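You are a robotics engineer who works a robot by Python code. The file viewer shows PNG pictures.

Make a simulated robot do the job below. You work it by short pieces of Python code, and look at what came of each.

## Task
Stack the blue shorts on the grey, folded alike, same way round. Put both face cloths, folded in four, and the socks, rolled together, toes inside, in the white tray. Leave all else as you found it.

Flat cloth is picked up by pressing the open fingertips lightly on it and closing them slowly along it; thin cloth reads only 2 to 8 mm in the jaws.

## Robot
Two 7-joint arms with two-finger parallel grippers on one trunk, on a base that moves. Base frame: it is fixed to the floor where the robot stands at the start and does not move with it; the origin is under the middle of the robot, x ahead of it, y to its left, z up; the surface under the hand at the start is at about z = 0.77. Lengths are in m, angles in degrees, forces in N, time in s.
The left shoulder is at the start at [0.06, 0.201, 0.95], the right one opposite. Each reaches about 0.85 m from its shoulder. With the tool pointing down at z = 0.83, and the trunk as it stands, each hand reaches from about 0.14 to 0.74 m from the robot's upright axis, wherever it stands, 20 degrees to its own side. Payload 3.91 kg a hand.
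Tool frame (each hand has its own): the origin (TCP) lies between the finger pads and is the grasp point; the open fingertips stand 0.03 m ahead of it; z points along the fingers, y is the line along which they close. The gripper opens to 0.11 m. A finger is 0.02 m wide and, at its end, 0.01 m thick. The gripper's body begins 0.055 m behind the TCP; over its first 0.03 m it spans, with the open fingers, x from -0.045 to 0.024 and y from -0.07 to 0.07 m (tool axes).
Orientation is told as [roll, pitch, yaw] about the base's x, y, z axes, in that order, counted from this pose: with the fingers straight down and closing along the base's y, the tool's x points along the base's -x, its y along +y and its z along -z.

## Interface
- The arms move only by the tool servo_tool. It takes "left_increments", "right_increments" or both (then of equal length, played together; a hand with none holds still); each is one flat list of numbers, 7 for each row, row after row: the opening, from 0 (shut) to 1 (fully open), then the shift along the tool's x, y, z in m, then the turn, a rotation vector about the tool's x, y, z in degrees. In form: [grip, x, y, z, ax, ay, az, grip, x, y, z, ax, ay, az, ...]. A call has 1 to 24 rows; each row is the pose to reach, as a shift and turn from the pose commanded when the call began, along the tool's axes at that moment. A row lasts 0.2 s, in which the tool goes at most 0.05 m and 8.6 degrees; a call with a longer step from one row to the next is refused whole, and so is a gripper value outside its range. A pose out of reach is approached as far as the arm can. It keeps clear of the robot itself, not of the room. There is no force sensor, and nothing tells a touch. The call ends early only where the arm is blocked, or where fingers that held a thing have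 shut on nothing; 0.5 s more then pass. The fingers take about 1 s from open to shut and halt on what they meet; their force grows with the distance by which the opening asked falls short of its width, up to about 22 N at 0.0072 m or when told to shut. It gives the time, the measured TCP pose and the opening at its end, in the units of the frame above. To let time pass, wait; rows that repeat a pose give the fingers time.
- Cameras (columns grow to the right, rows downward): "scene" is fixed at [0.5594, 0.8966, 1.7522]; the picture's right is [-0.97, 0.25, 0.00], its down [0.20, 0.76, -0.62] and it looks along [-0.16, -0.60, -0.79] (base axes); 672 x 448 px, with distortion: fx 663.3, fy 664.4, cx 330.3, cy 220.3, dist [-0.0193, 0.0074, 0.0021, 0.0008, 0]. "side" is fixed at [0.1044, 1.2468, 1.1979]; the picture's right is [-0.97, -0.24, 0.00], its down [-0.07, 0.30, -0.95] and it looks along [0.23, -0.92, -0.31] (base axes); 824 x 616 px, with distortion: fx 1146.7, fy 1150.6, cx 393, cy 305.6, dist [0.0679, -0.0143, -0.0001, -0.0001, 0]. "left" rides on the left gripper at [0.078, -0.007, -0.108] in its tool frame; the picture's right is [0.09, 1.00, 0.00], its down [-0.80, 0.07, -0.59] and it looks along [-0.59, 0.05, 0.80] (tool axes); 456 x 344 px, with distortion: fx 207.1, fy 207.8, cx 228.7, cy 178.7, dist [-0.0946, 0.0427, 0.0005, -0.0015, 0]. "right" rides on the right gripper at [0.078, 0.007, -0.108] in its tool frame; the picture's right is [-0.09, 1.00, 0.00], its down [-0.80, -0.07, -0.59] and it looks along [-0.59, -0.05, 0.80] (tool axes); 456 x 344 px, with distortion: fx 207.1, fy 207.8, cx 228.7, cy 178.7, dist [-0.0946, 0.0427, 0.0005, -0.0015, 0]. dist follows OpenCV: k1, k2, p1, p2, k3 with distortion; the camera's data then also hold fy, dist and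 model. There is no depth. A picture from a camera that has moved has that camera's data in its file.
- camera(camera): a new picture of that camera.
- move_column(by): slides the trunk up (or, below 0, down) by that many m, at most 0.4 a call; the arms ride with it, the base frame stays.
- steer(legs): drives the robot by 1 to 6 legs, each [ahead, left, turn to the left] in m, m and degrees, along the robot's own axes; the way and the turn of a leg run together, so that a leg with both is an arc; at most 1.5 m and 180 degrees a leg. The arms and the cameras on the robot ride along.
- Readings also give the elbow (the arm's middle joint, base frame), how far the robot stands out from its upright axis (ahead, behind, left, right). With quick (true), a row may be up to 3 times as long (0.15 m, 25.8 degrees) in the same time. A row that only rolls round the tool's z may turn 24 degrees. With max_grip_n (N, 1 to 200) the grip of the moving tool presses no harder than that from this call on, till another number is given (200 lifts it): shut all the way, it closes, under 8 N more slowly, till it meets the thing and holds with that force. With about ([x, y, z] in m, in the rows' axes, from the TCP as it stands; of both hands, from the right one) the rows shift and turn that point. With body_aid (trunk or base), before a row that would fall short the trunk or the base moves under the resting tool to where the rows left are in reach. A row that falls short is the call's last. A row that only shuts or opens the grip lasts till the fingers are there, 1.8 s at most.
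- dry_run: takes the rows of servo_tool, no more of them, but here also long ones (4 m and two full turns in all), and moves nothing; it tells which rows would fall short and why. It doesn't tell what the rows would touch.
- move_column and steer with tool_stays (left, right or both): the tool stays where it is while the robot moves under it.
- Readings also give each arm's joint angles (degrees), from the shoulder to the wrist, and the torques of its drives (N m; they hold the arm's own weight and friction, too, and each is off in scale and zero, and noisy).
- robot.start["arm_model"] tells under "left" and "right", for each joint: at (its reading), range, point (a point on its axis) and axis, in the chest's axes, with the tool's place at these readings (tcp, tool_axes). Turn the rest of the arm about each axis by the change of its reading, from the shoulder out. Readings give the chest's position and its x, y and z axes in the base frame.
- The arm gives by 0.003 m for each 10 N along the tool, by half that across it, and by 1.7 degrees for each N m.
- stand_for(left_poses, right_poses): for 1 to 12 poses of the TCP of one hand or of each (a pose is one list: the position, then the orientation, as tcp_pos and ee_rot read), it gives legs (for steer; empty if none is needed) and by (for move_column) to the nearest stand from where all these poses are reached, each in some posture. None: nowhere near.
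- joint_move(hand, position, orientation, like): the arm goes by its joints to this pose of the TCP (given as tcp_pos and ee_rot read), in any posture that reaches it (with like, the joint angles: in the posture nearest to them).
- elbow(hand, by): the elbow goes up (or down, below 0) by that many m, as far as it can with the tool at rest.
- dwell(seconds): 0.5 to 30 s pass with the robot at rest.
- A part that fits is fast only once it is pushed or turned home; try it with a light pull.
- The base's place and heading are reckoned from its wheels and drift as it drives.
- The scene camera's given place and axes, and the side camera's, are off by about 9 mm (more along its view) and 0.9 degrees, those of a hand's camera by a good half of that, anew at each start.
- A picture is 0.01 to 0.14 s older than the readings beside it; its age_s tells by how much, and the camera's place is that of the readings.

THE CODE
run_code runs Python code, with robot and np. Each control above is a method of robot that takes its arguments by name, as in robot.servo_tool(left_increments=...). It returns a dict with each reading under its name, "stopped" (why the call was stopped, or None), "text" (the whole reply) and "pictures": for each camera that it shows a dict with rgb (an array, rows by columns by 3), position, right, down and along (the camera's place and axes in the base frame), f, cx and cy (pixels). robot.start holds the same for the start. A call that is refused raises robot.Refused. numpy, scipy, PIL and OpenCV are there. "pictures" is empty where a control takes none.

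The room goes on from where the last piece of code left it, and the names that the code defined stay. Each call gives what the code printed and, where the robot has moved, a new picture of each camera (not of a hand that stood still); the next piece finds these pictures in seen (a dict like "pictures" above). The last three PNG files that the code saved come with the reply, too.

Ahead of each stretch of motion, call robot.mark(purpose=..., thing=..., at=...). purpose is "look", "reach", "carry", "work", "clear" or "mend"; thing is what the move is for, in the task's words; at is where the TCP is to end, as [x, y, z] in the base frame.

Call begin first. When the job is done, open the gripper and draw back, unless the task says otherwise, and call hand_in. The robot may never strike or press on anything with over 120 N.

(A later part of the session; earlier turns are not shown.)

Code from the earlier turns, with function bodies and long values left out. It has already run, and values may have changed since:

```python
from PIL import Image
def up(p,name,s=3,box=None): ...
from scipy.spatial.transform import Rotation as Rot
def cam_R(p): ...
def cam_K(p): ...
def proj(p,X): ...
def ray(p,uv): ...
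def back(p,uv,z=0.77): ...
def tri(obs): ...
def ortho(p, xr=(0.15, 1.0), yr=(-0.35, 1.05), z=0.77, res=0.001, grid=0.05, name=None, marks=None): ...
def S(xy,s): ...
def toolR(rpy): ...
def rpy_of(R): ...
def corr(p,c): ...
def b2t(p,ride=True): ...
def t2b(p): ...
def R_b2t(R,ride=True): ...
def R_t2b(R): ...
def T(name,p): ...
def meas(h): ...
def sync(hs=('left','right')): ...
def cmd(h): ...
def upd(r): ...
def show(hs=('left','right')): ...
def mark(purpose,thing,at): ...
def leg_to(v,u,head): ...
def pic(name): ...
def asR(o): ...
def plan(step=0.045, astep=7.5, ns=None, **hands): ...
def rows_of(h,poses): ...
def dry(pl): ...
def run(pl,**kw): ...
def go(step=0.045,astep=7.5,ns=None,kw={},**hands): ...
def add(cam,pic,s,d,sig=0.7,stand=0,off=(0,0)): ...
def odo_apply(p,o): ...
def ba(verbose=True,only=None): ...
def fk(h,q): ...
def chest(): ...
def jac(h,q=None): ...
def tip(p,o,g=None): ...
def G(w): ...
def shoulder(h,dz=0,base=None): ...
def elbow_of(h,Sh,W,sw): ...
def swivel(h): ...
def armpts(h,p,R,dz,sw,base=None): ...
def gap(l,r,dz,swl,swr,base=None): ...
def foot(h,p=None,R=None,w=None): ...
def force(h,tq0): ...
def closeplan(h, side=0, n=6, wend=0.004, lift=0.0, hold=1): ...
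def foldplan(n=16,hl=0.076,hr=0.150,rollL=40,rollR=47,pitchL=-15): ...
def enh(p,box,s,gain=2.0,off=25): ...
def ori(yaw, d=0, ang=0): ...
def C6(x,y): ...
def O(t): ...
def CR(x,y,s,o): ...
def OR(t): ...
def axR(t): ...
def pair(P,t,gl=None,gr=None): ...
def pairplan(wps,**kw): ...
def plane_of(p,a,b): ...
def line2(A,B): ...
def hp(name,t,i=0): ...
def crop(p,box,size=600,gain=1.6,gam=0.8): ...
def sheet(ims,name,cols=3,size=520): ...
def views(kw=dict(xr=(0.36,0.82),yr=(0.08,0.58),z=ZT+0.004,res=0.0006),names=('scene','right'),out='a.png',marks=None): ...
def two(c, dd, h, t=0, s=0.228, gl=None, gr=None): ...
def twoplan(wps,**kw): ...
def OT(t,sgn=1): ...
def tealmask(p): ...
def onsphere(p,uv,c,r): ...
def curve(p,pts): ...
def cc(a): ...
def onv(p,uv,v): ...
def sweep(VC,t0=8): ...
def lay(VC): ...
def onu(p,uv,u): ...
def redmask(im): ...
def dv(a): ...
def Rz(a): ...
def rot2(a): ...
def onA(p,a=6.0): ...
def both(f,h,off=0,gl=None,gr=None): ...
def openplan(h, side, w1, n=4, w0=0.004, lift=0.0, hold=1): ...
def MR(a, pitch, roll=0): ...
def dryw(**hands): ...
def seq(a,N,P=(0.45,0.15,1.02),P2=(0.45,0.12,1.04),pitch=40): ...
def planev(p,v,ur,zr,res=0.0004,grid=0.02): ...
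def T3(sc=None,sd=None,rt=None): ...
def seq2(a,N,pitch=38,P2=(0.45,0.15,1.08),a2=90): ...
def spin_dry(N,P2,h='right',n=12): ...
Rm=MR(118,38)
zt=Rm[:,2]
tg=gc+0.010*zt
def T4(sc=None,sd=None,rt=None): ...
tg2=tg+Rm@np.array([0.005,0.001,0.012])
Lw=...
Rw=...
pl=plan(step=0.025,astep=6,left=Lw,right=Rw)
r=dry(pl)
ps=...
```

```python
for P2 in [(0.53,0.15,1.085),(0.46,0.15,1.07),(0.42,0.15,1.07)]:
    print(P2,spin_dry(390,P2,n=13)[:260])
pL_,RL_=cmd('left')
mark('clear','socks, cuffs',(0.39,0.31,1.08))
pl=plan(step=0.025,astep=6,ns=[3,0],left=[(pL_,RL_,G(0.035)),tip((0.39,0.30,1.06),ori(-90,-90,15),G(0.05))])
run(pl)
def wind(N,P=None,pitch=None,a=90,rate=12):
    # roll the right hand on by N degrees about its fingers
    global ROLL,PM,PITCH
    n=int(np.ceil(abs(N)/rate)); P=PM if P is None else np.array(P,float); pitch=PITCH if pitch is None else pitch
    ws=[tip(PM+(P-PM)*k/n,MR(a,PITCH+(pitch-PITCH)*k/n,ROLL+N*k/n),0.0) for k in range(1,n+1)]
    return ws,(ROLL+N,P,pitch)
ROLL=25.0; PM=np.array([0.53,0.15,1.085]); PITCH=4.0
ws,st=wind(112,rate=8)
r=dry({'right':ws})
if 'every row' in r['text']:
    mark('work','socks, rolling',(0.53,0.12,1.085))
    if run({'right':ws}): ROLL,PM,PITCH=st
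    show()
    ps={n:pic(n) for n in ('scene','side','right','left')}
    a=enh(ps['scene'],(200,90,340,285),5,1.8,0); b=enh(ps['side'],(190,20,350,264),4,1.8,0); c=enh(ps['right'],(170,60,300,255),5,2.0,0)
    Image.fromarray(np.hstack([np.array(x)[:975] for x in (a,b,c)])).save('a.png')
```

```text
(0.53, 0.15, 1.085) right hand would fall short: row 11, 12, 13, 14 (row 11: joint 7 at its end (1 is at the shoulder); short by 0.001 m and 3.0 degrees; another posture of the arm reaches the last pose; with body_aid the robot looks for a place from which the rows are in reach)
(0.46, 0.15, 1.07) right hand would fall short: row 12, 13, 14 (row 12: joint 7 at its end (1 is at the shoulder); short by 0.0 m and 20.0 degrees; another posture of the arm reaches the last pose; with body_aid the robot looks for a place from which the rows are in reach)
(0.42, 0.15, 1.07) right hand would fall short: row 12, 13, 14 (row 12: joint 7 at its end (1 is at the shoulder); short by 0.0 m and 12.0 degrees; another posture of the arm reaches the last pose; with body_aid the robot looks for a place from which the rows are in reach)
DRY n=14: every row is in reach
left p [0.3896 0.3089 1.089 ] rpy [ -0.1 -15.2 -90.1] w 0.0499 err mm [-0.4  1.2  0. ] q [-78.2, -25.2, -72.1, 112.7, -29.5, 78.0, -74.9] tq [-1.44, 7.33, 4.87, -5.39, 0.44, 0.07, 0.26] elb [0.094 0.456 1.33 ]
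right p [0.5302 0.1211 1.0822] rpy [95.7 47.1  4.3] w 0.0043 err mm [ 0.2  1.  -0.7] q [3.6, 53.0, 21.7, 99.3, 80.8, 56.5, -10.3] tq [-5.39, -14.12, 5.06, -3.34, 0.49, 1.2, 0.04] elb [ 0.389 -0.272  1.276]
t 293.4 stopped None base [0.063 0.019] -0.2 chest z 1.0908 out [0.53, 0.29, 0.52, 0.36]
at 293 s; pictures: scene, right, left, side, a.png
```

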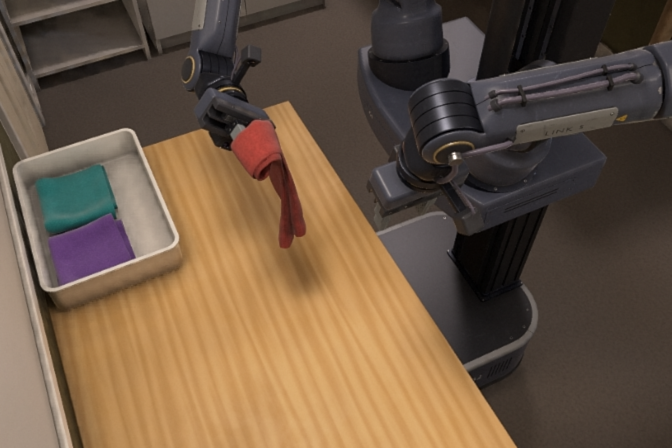

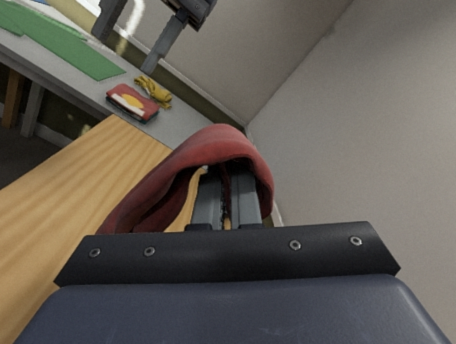

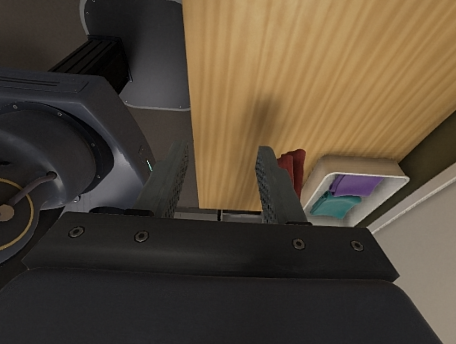

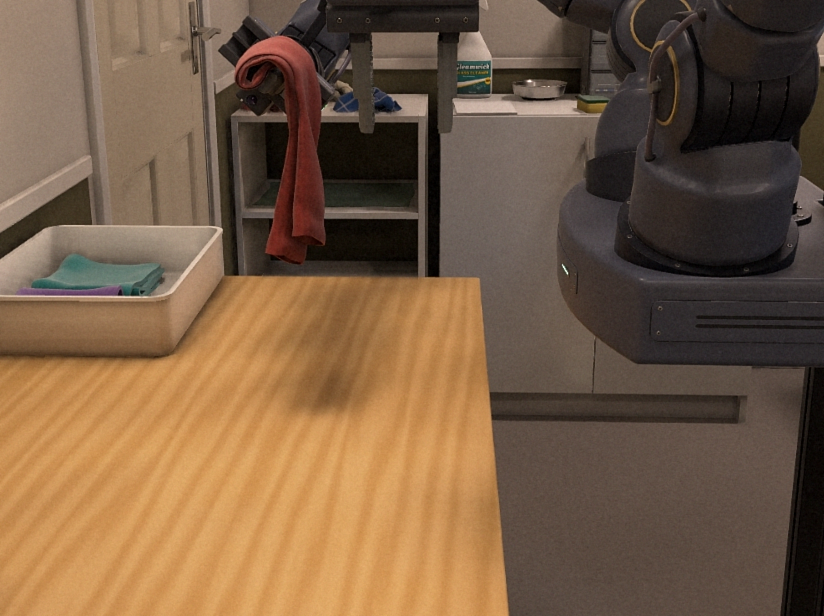

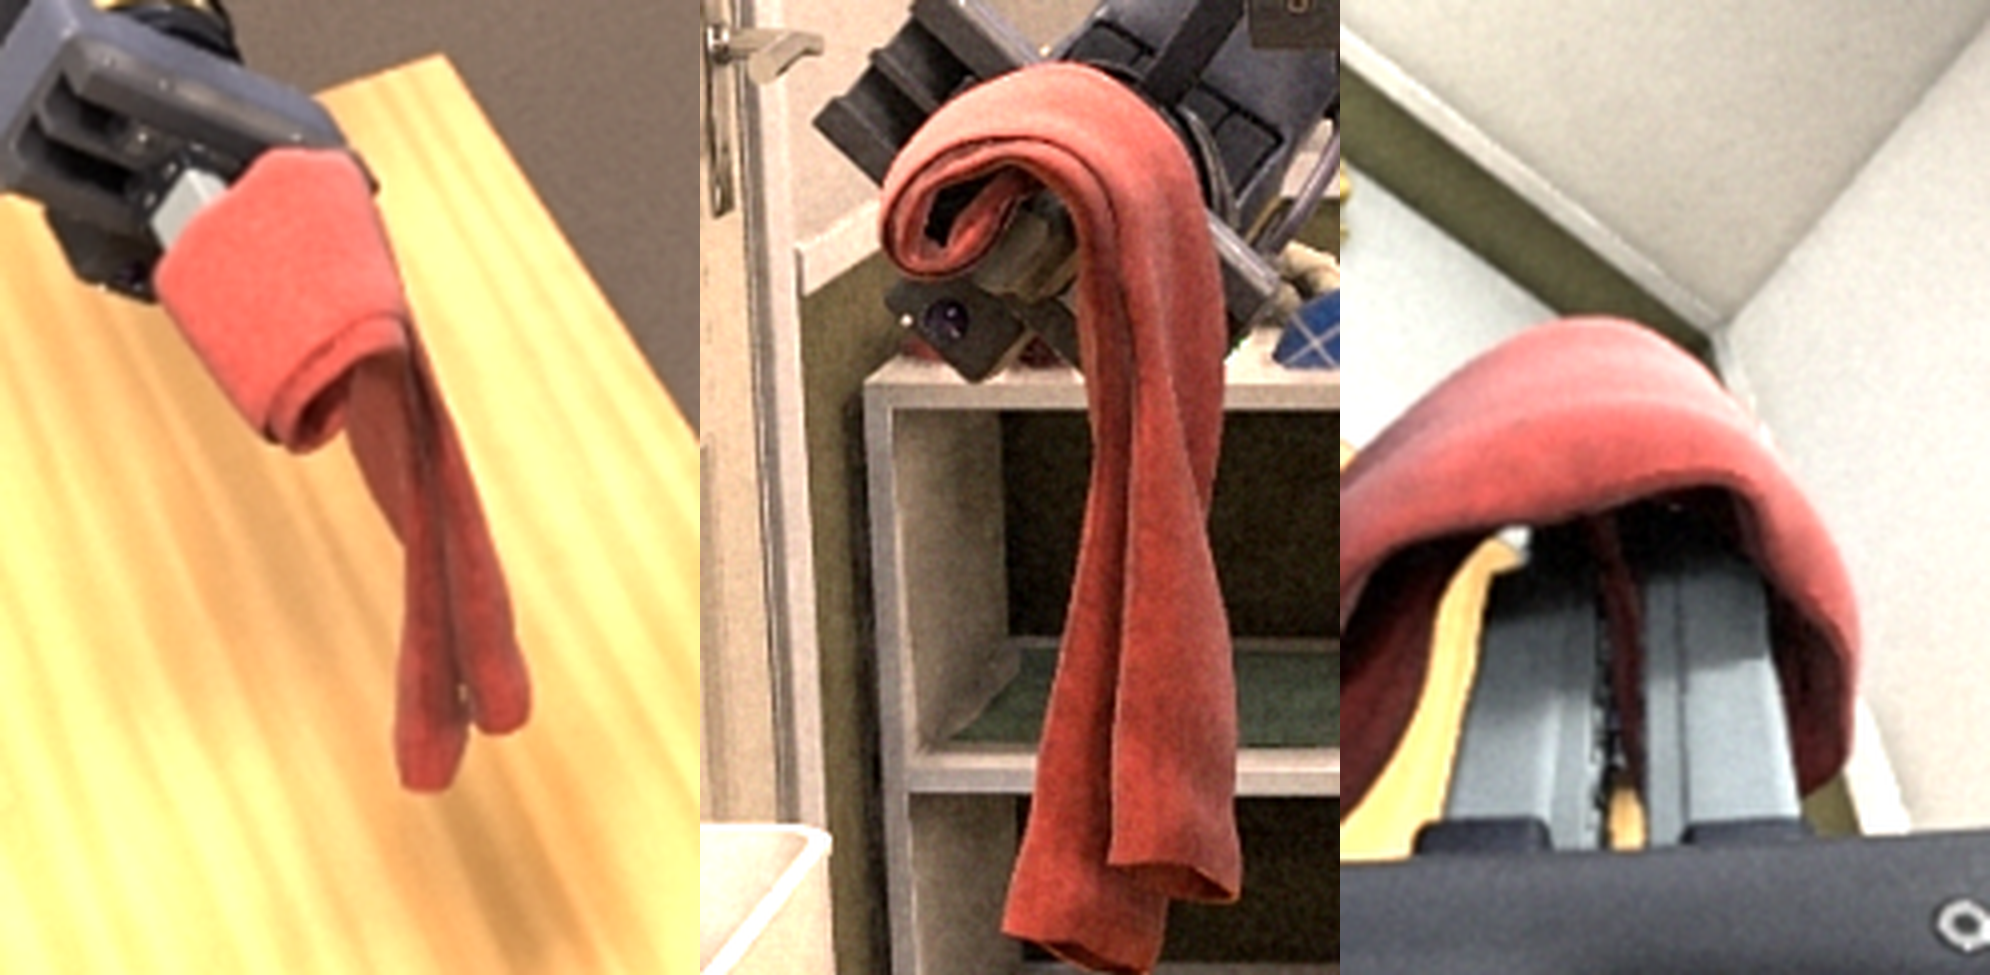

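```python
def T5(sc=None,sd=None,rt=None):
    obs=[]
    if sc: obs.append((ps['scene'],CR(*sc,5,(200,90))))
    if sd: obs.append((ps['side'],CR(sd[0]-700,sd[1],4,(190,20))))
    if rt: obs.append((ps['right'],CR(rt[0]-1340,rt[1],5,(170,60))))
    X,e=tri(obs); return np.round(X-PM,3),np.round(e,4)
for nm,k in dict(Acuff_in=dict(sc=(475,730),sd=(1112,862)),Acuff_out=dict(sc=(528,705),sd=(1238,897)),Bcuff_in=dict(sc=(402,790),sd=(1004,932)),Bcuff_out=dict(sc=(462,755),sd=(1150,972)),
   top_instep=dict(sc=(375,315),sd=(1020,137)),far_instep=dict(sc=(268,435),sd=(882,225)),top_sole=dict(sc=(285,150),sd=(1060,62))).items():
    print(nm,*T5(**k))
```

```text
Acuff_in [-0.027  0.039 -0.141] [0.0004 0.0004]
Acuff_out [-0.052  0.027 -0.154] [0.0031 0.0031]
Bcuff_in [-0.002  0.038 -0.158] [0.0002 0.0002]
Bcuff_out [-0.031  0.022 -0.173] [0.003 0.003]
top_instep [-0.012  0.013  0.02 ] [0.0041 0.0041]
far_instep [ 0.022  0.022 -0.   ] [0.0004 0.0004]
top_sole [-0.011 -0.047  0.031] [0.0031 0.0031]
at 293 s; pictures: none, as the robot has not moved
```

```python
ws0,st0=wind(0.01,P=(0.51,0.15,1.075),pitch=26,rate=0.01/4)
ROLL_,PM_,PITCH_=ROLL,PM.copy(),PITCH
ROLL,PM,PITCH=st0
ws1,st=wind(88,rate=8)
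ROLL,PM,PITCH=ROLL_,PM_,PITCH_
ws=ws0+ws1
r=dry({'right':ws})
if 'every row' in r['text']:
    mark('work','socks, rolling',(0.51,0.123,1.062))
    if run({'right':ws}): ROLL,PM,PITCH=st
    show()
    ps={n:pic(n) for n in ('scene','side','right','left')}
    a=enh(ps['scene'],(200,90,340,285),5,1.8,0); b=enh(ps['side'],(210,20,370,264),4,1.8,0); c=enh(ps['right'],(160,60,290,255),5,2.0,0)
    Image.fromarray(np.hstack([np.array(x)[:975] for x in (a,b,c)])).save('a.png')
```

```text
DRY n=15: every row is in reach
left p [0.3896 0.309  1.089 ] rpy [ -0.1 -15.2 -90.1] w 0.0499 err mm [-0.4  1.3  0. ] q [-78.2, -25.2, -72.1, 112.8, -29.5, 78.0, -74.9] tq [-1.55, 7.08, 4.63, -5.11, 0.43, 0.03, 0.27] elb [0.094 0.456 1.33 ]
right p [0.5101 0.1235 1.0614] rpy [-124.6   39.3  156.3] w 0.0043 err mm [ 0.1  0.5 -0.4] q [8.4, 68.8, 25.4, 98.7, 86.7, 72.8, 59.9] tq [-5.03, -14.13, 6.02, -1.25, 0.35, 1.18, -0.1] elb [ 0.431 -0.271  1.19 ]
t 297.0 stopped None base [0.063 0.019] -0.2 chest z 1.0909 out [0.54, 0.29, 0.52, 0.36]
at 297 s; pictures: scene, right, side, a.png
```

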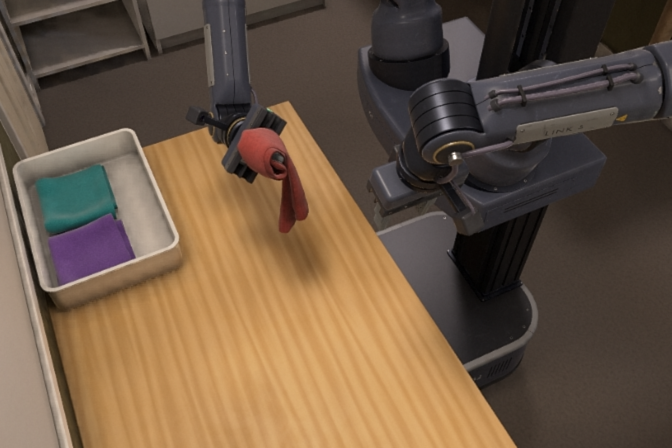

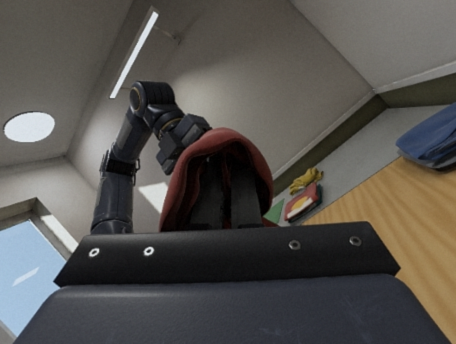

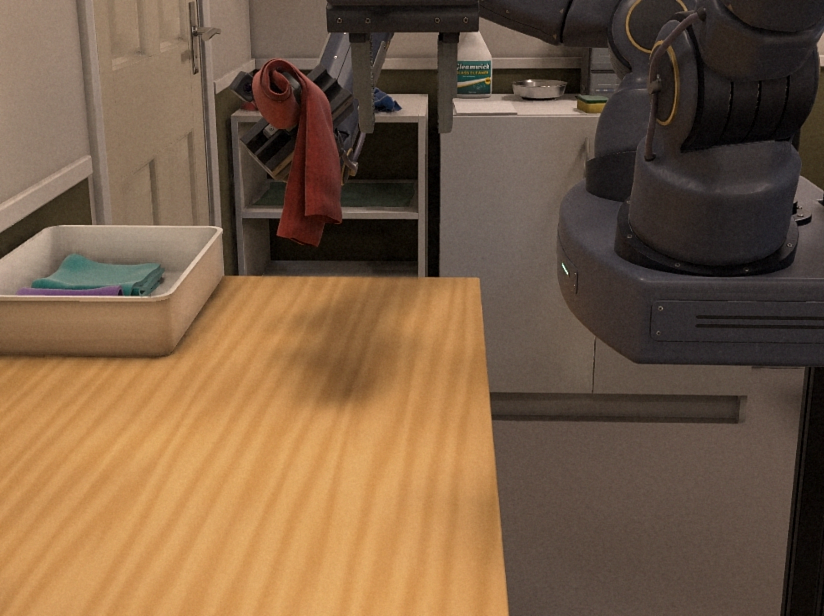

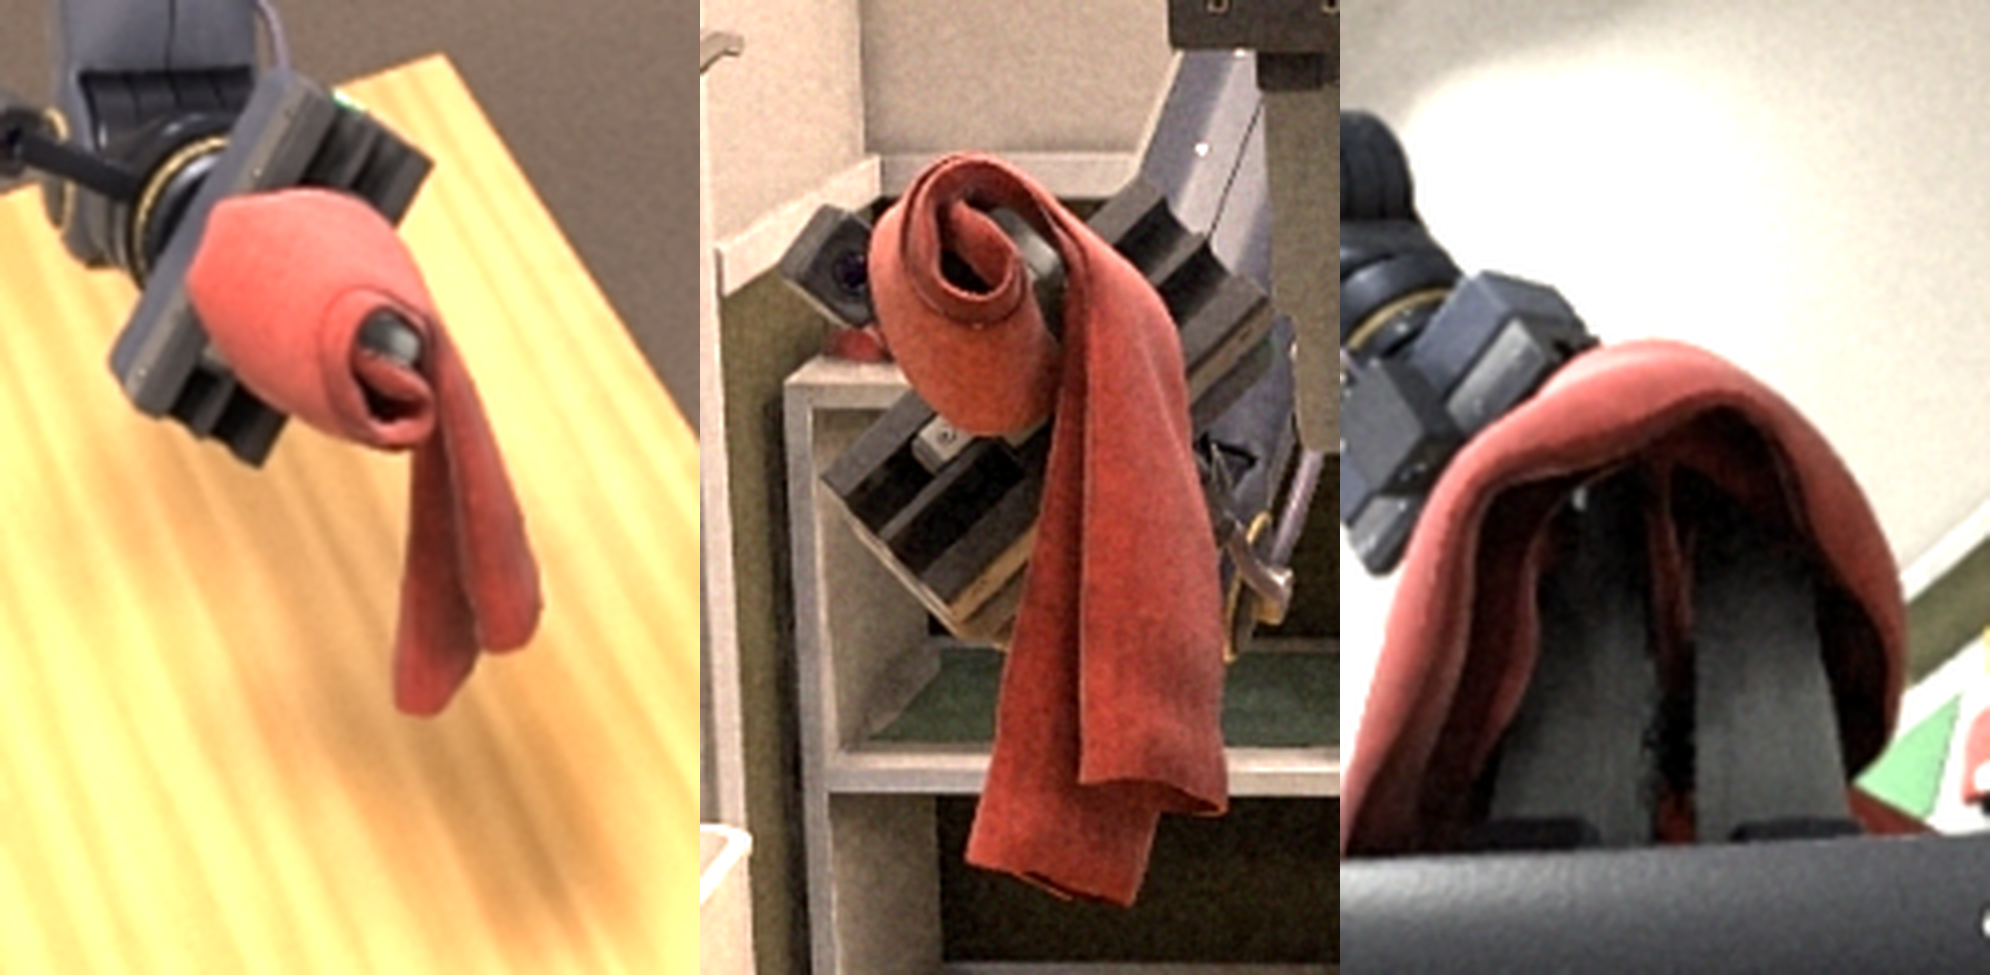

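```python
AZ=90.0
def path(N,P,pitch,a,n,fpos=0.5):
    out=[]
    for k in range(1,n+1):
        s=k/n; f=min(1,s/fpos)
        out.append(tip(PM+(np.array(P)-PM)*f,MR(AZ+(a-AZ)*f,PITCH+(pitch-PITCH)*f,ROLL+N*s),0.0))
    return out
def rows_unw(h,poses):
    p0,R0_=cmd(h); r=[]; prev=np.zeros(3)
    for p,R,g in poses:
        rv=np.degrees(Rot.from_matrix(R0_.T@R).as_rotvec()); n_=np.linalg.norm(rv)
        c=[rv]+([rv*(1-360/n_),rv*(1+360/n_)] if n_>1e-6 else [])
        rv=min(c,key=lambda x:np.linalg.norm(x-prev)); prev=rv
        r+=[float(g)]+list(R0_.T@(p-p0))+list(rv)
    return [float(x) for x in r]
def dryu(ws): return robot.dry_run(right_increments=rows_unw('right',ws))['text']
for a,P in [(90,(0.51,0.15,1.075)),(90,(0.40,0.15,1.10)),(70,(0.48,0.10,1.10)),(60,(0.48,0.08,1.12)),(45,(0.55,0.02,1.12)),(30,(0.58,-0.03,1.12)),(45,(0.50,0.0,1.18)),(20,(0.60,-0.08,1.15))]:
    t=dryu(path(240,P,20,a,24)); print(a,P,t[:60],'|',t[t.find('('):][:110])
```

```text
90 (0.51, 0.15, 1.075) right hand would fall short: row 12, 13, 14, 15, 16, 17, 18, | (row 12: joint 7 at its end (1 is at the shoulder); short by 0.0 m and 10.0 degrees; another posture of the ar
90 (0.4, 0.15, 1.1) right hand would fall short: row 14, 15, 16, 17, 18, 19, 20, | (row 14: joint 7 at its end (1 is at the shoulder); short by 0.002 m and 10.0 degrees; another posture of the 
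70 (0.48, 0.1, 1.1) right hand would fall short: row 24 (row 24: joint 5, 7 at i | (row 24: joint 5, 7 at its end (1 is at the shoulder); short by 0.002 m and 10.0 degrees; another posture of t
60 (0.48, 0.08, 1.12) right hand would fall short: row 24 (row 24: joint 5, 7 at i | (row 24: joint 5, 7 at its end (1 is at the shoulder); short by 0.004 m and 7.0 degrees; another posture of th
45 (0.55, 0.02, 1.12) right hand would fall short: row 24 (row 24: joint 5, 7 at i | (row 24: joint 5, 7 at its end (1 is at the shoulder); short by 0.001 m and 4.0 degrees; another posture of th
30 (0.58, -0.03, 1.12) every row is in reach | h
45 (0.5, 0.0, 1.18) right hand would fall short: row 22, 23, 24 (row 22: joint 5 | (row 22: joint 5, 7 at its end (1 is at the shoulder); short by 0.001 m and 4.0 degrees; another posture of th
20 (0.6, -0.08, 1.15) every row is in reach | h
at 299 s; pictures: scene, side
```

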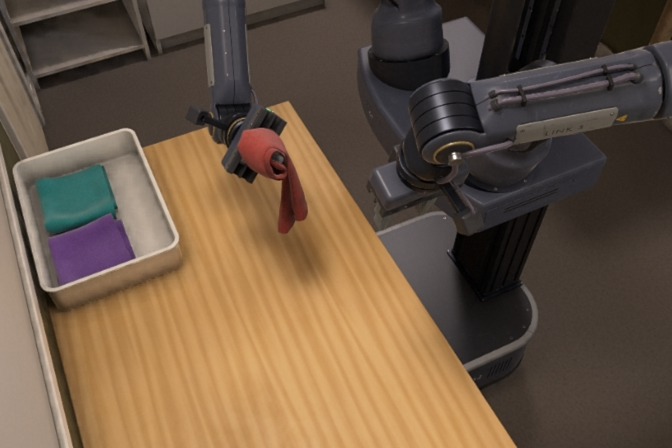

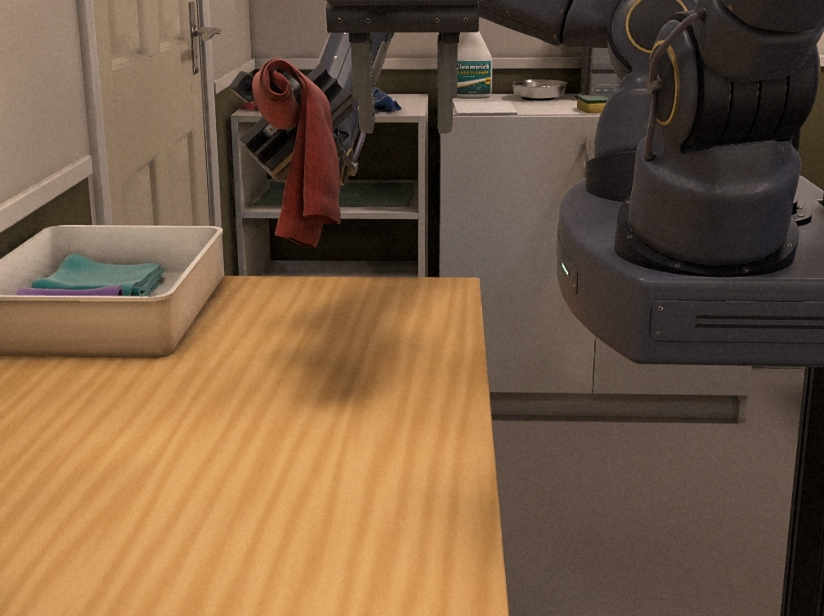

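```python
P3=(0.48,0.10,1.10)
ws=path(120,P3,22,70,16,fpos=1.0)
r=dry({'right':ws})
if 'every row' in r['text']:
    mark('work','socks, rolling',(0.47,0.074,1.089))
    if run({'right':ws}): ROLL,PM,PITCH,AZ=ROLL+120,np.array(P3),22.0,70.0
    show()
    ps={n:pic(n) for n in ('scene','side','right','left')}
    a=enh(ps['scene'],(205,60,345,255),5,1.8,0); b=enh(ps['side'],(245,0,375,195),5,1.8,0); c=enh(ps['right'],(160,60,290,255),5,2.0,0)
    Image.fromarray(np.hstack([np.array(x)[:975] for x in (a,b,c)])).save('a.png')
```

```text
DRY n=16: every row is in reach
left p [0.3895 0.3087 1.089 ] rpy [ -0.1 -15.2 -90.1] w 0.0499 err mm [-0.5  1.   0. ] q [-78.3, -25.2, -72.1, 112.6, -29.4, 78.1, -74.9] tq [-1.37, 7.55, 4.36, -5.47, 0.41, 0.0, 0.23] elb [0.093 0.455 1.33 ]
right p [0.4706 0.0747 1.0883] rpy [-146.8  -63.5 -146.1] w 0.0043 err mm [ 0.1  0.9 -0.5] q [20.1, 59.3, 33.8, 124.1, 108.1, 65.3, 150.7] tq [-4.53, -12.44, 5.56, -0.45, -0.18, 1.18, -0.02] elb [ 0.392 -0.338  1.219]
t 302.4 stopped None base [0.063 0.019] -0.2 chest z 1.0903 out [0.45, 0.29, 0.52, 0.43]
at 302 s; pictures: scene, right, side, a.png
```

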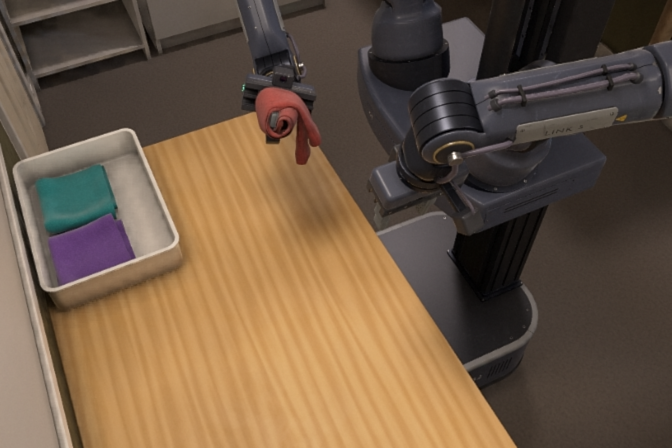

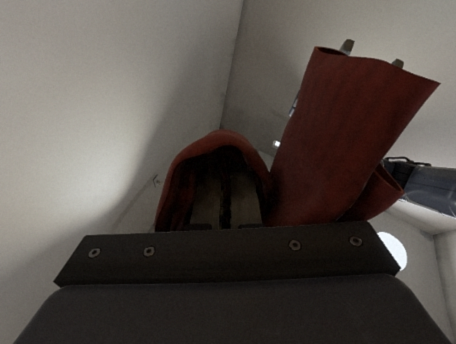

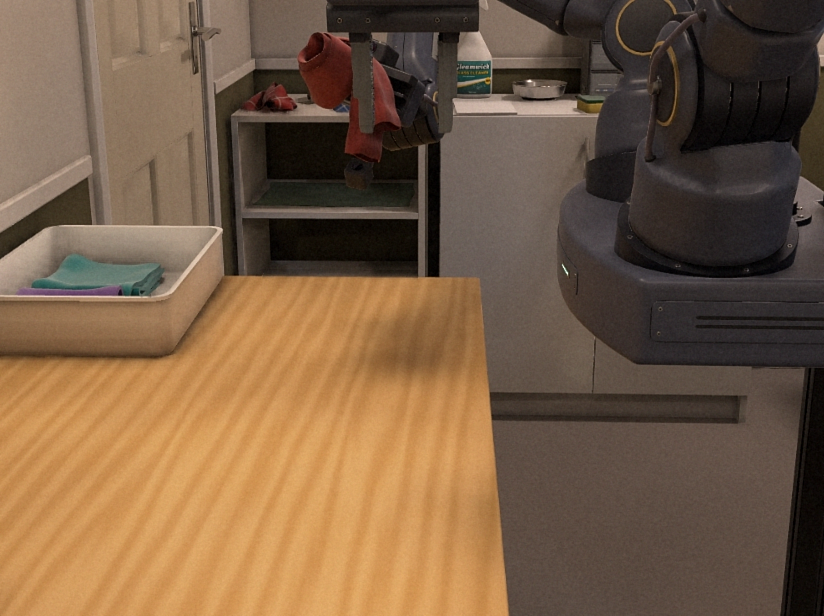

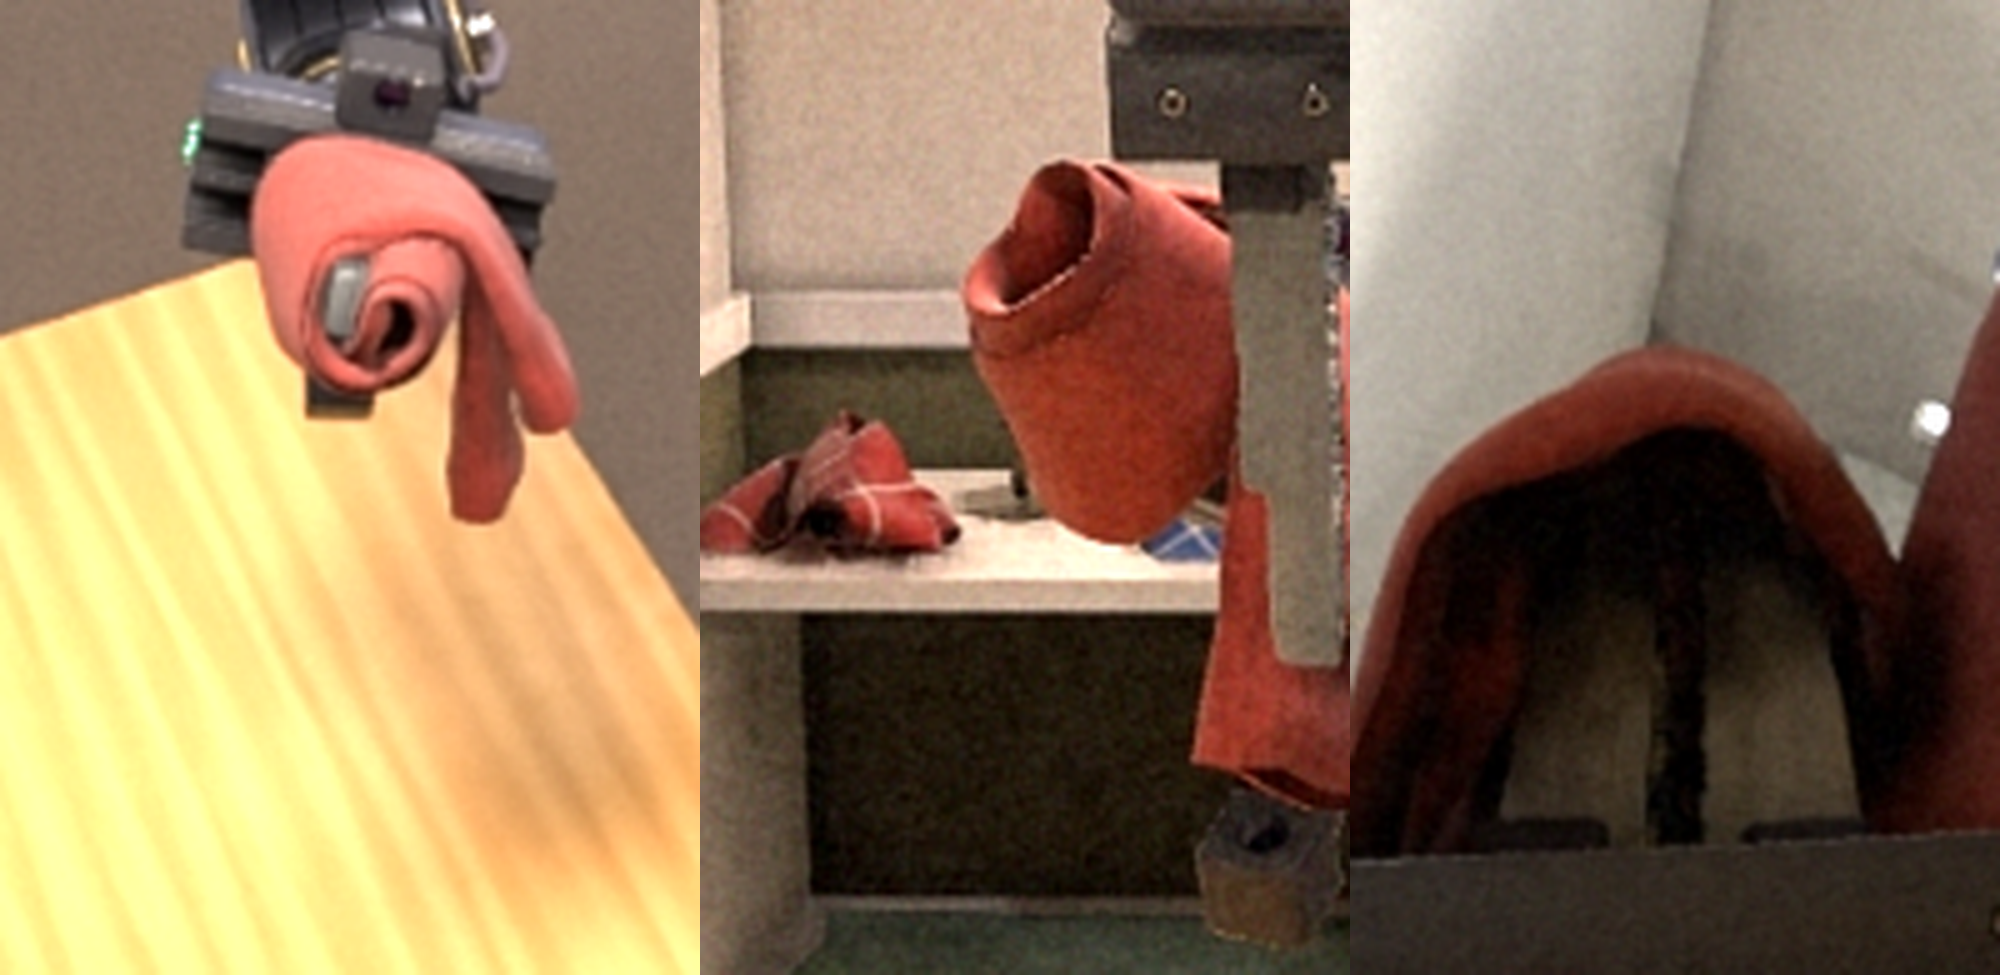

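```python
for a,P,pt in [(70,P3,12),(65,(0.49,0.10,1.09),12),(60,(0.50,0.10,1.08),12)]:
    t=dryu(path(110,P,pt,a,22,fpos=0.5)); print(a,P,t[:60],'|',t[t.find('('):][:110])
```

```text
70 (0.48, 0.1, 1.1) right hand would fall short: row 21, 22 (row 21: joint 5, 7  | (row 21: joint 5, 7 at its end (1 is at the shoulder); short by 0.003 m and 7.0 degrees; another posture of th
65 (0.49, 0.1, 1.09) right hand would fall short: row 22 (row 22: joint 5, 7 at i | (row 22: joint 5, 7 at its end (1 is at the shoulder); short by 0.003 m and 7.0 degrees; another posture of th
60 (0.5, 0.1, 1.08) every row is in reach | h
at 303 s; pictures: scene, side
```

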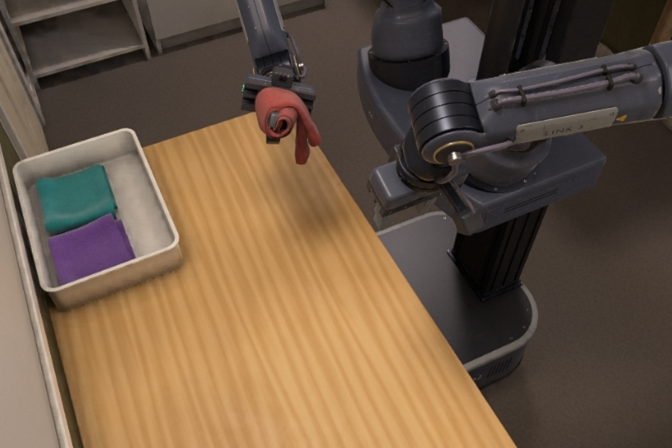

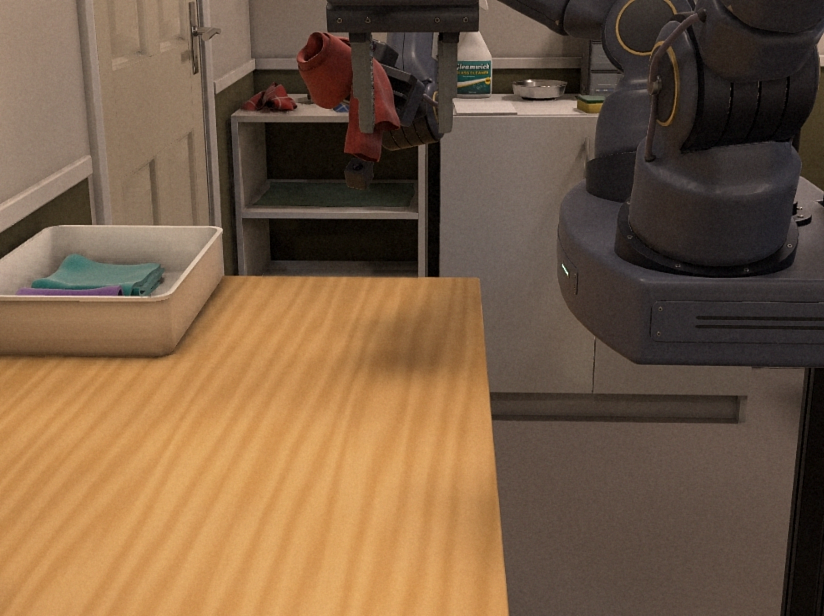

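```python
P4=(0.52,0.12,1.06)
ws=path(72,P4,12,68,12,fpos=0.7)
plL=plan(ns=[12],left=[tip((0.45,0.23,1.15),ori(-105,-110,10),G(0.085))])['left']
pl={'right':ws,'left':plL}
r=dry(pl)
if 'every row' in r['text']:
    mark('work','socks, rolling',(0.509,0.093,1.054))
    if run(pl): ROLL,PM,PITCH,AZ=ROLL+72,np.array(P4),12.0,68.0
    show()
    ps={n:pic(n) for n in ('scene','side','right','left')}
    a=enh(ps['scene'],(205,90,315,210),8,1.8,0); b=enh(ps['side'],(230,40,370,177),7,1.8,0)
    Image.fromarray(np.hstack([np.array(x)[:955] for x in (a,b)])).save('a.png')
```

```text
DRY n=12: every row is in reach
left p [0.4518 0.2352 1.1796] rpy [  -0.8   -9.8 -104.8] w 0.0849 err mm [0.  0.3 0.1] q [-124.2, -20.7, -96.4, 92.4, -28.5, 93.5, -75.0] tq [-2.68, 9.07, 4.52, -5.88, 0.27, 0.01, 0.26] elb [0.189 0.419 1.354]
right p [0.5092 0.0928 1.0536] rpy [104.3 -32.3 -29.6] w 0.0043 err mm [ 0.2  0.1 -0.2] q [45.0, 97.7, 73.0, 118.1, 132.0, 8.2, 173.5] tq [-4.47, -9.99, 6.47, 2.08, -0.17, 0.73, 0.03] elb [ 0.356 -0.393  0.967]
t 305.8 stopped None base [0.063 0.019] -0.2 chest z 1.0901 out [0.48, 0.29, 0.48, 0.48]
at 306 s; pictures: scene, right, left, side, a.png
```

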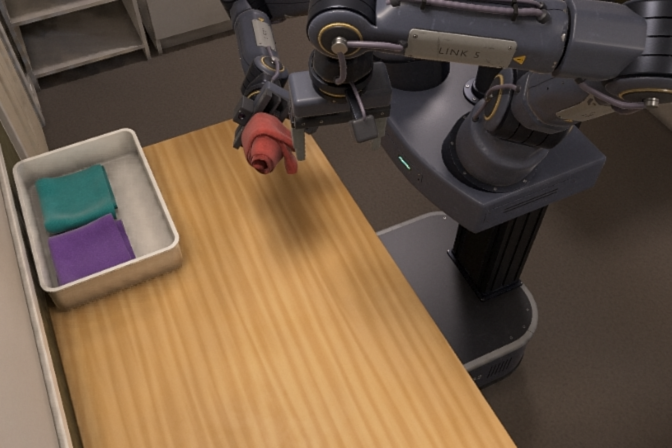

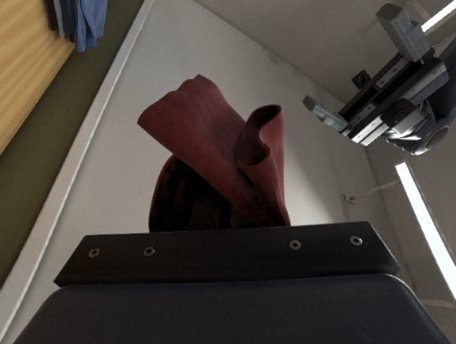

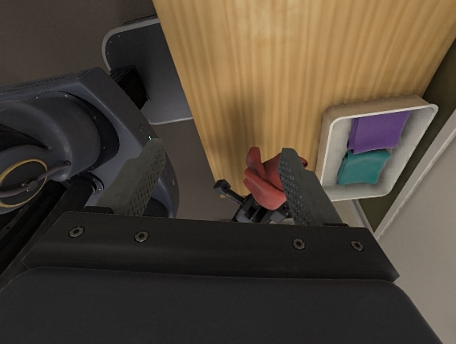

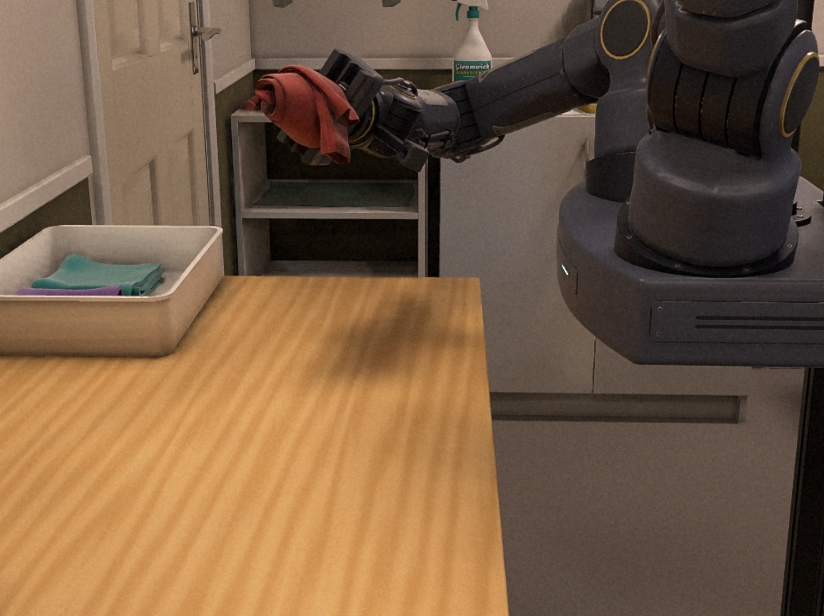

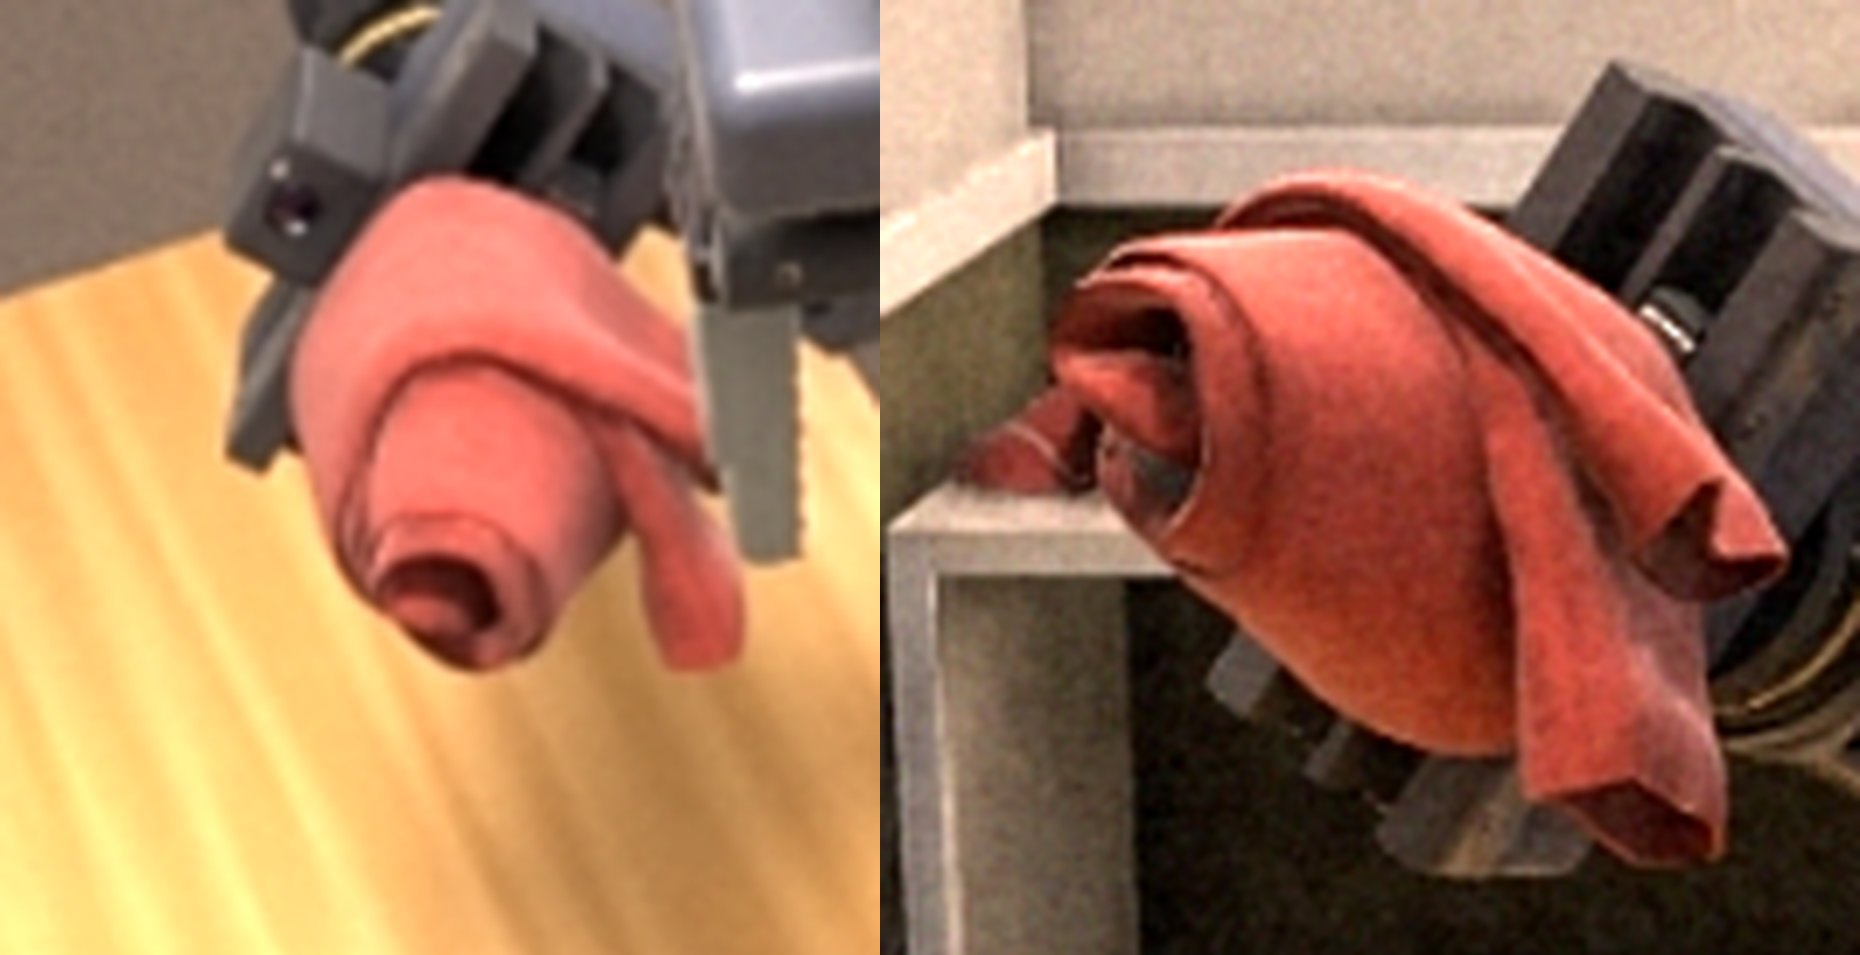

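```python
Rb=MR(AZ,PITCH,0); zm=Rb[:,2]; upm=-Rb[:,0]; nearm=Rb[:,1]; print(zm,upm,nearm)
def T6(sc=None,sd=None,rt=None,lf=None):
    obs=[]
    if sc: obs.append((ps['scene'],CR(*sc,8,(205,90))))
    if sd: obs.append((ps['side'],CR(sd[0]-880,sd[1],7,(230,40))))
    if rt: obs.append((ps['right'],rt))
    if lf: obs.append((ps['left'],lf))
    X,e=tri(obs); d=X-PM; return 'axial %.3f near %.3f up %.3f'%(d@zm,d@nearm,d@upm),np.round(e,4)
for nm,k in dict(Bcuff_in=dict(sc=(668,668),sd=(1525,800),rt=(200,73.5)),Bcuff_out=dict(sd=(1722,850),rt=(138,122)),Acuff_in=dict(sd=(1715,490),rt=(275,104)),Acuff_out=dict(sd=(1785,570),rt=(255,165)),
   core_end=dict(sc=(430,600),sd=(1120,370)),leg_edge_top=dict(sc=(470,350),sd=(1320,205)),A_edge1=dict(sc=(480,520),sd=(1230,300))).items():
    print(nm,*T6(**k))
a=enh(ps['right'],(120,50,310,240),5,2.2,0); b=enh(ps['left'],(215,125,334,244),8,1.8,0)
Image.fromarray(np.hstack([np.array(x)[:950] for x in (a,b)])).save('a.png')
```

```text
[0.36642054 0.90692266 0.20791169] [-0.07788509 -0.19277236  0.9781476 ] [-9.27183855e-01  3.74606593e-01 -1.47469496e-16]
Bcuff_in axial -0.015 near 0.042 up -0.045 [0.0067 0.0043 0.0071]
Bcuff_out axial -0.076 near 0.039 up -0.053 [0.0004 0.0004]
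Acuff_in axial -0.032 near 0.057 up -0.005 [0.0007 0.0007]
Acuff_out axial -0.078 near 0.044 up -0.014 [0.0001 0.0001]
core_end axial 0.022 near -0.005 up 0.002 [0.0005 0.0005]
leg_edge_top axial -0.017 near 0.002 up 0.029 [0.0018 0.0018]
A_edge1 axial 0.012 near 0.004 up 0.012 [0.0001 0.0001]
at 306 s; pictures: a.png
```

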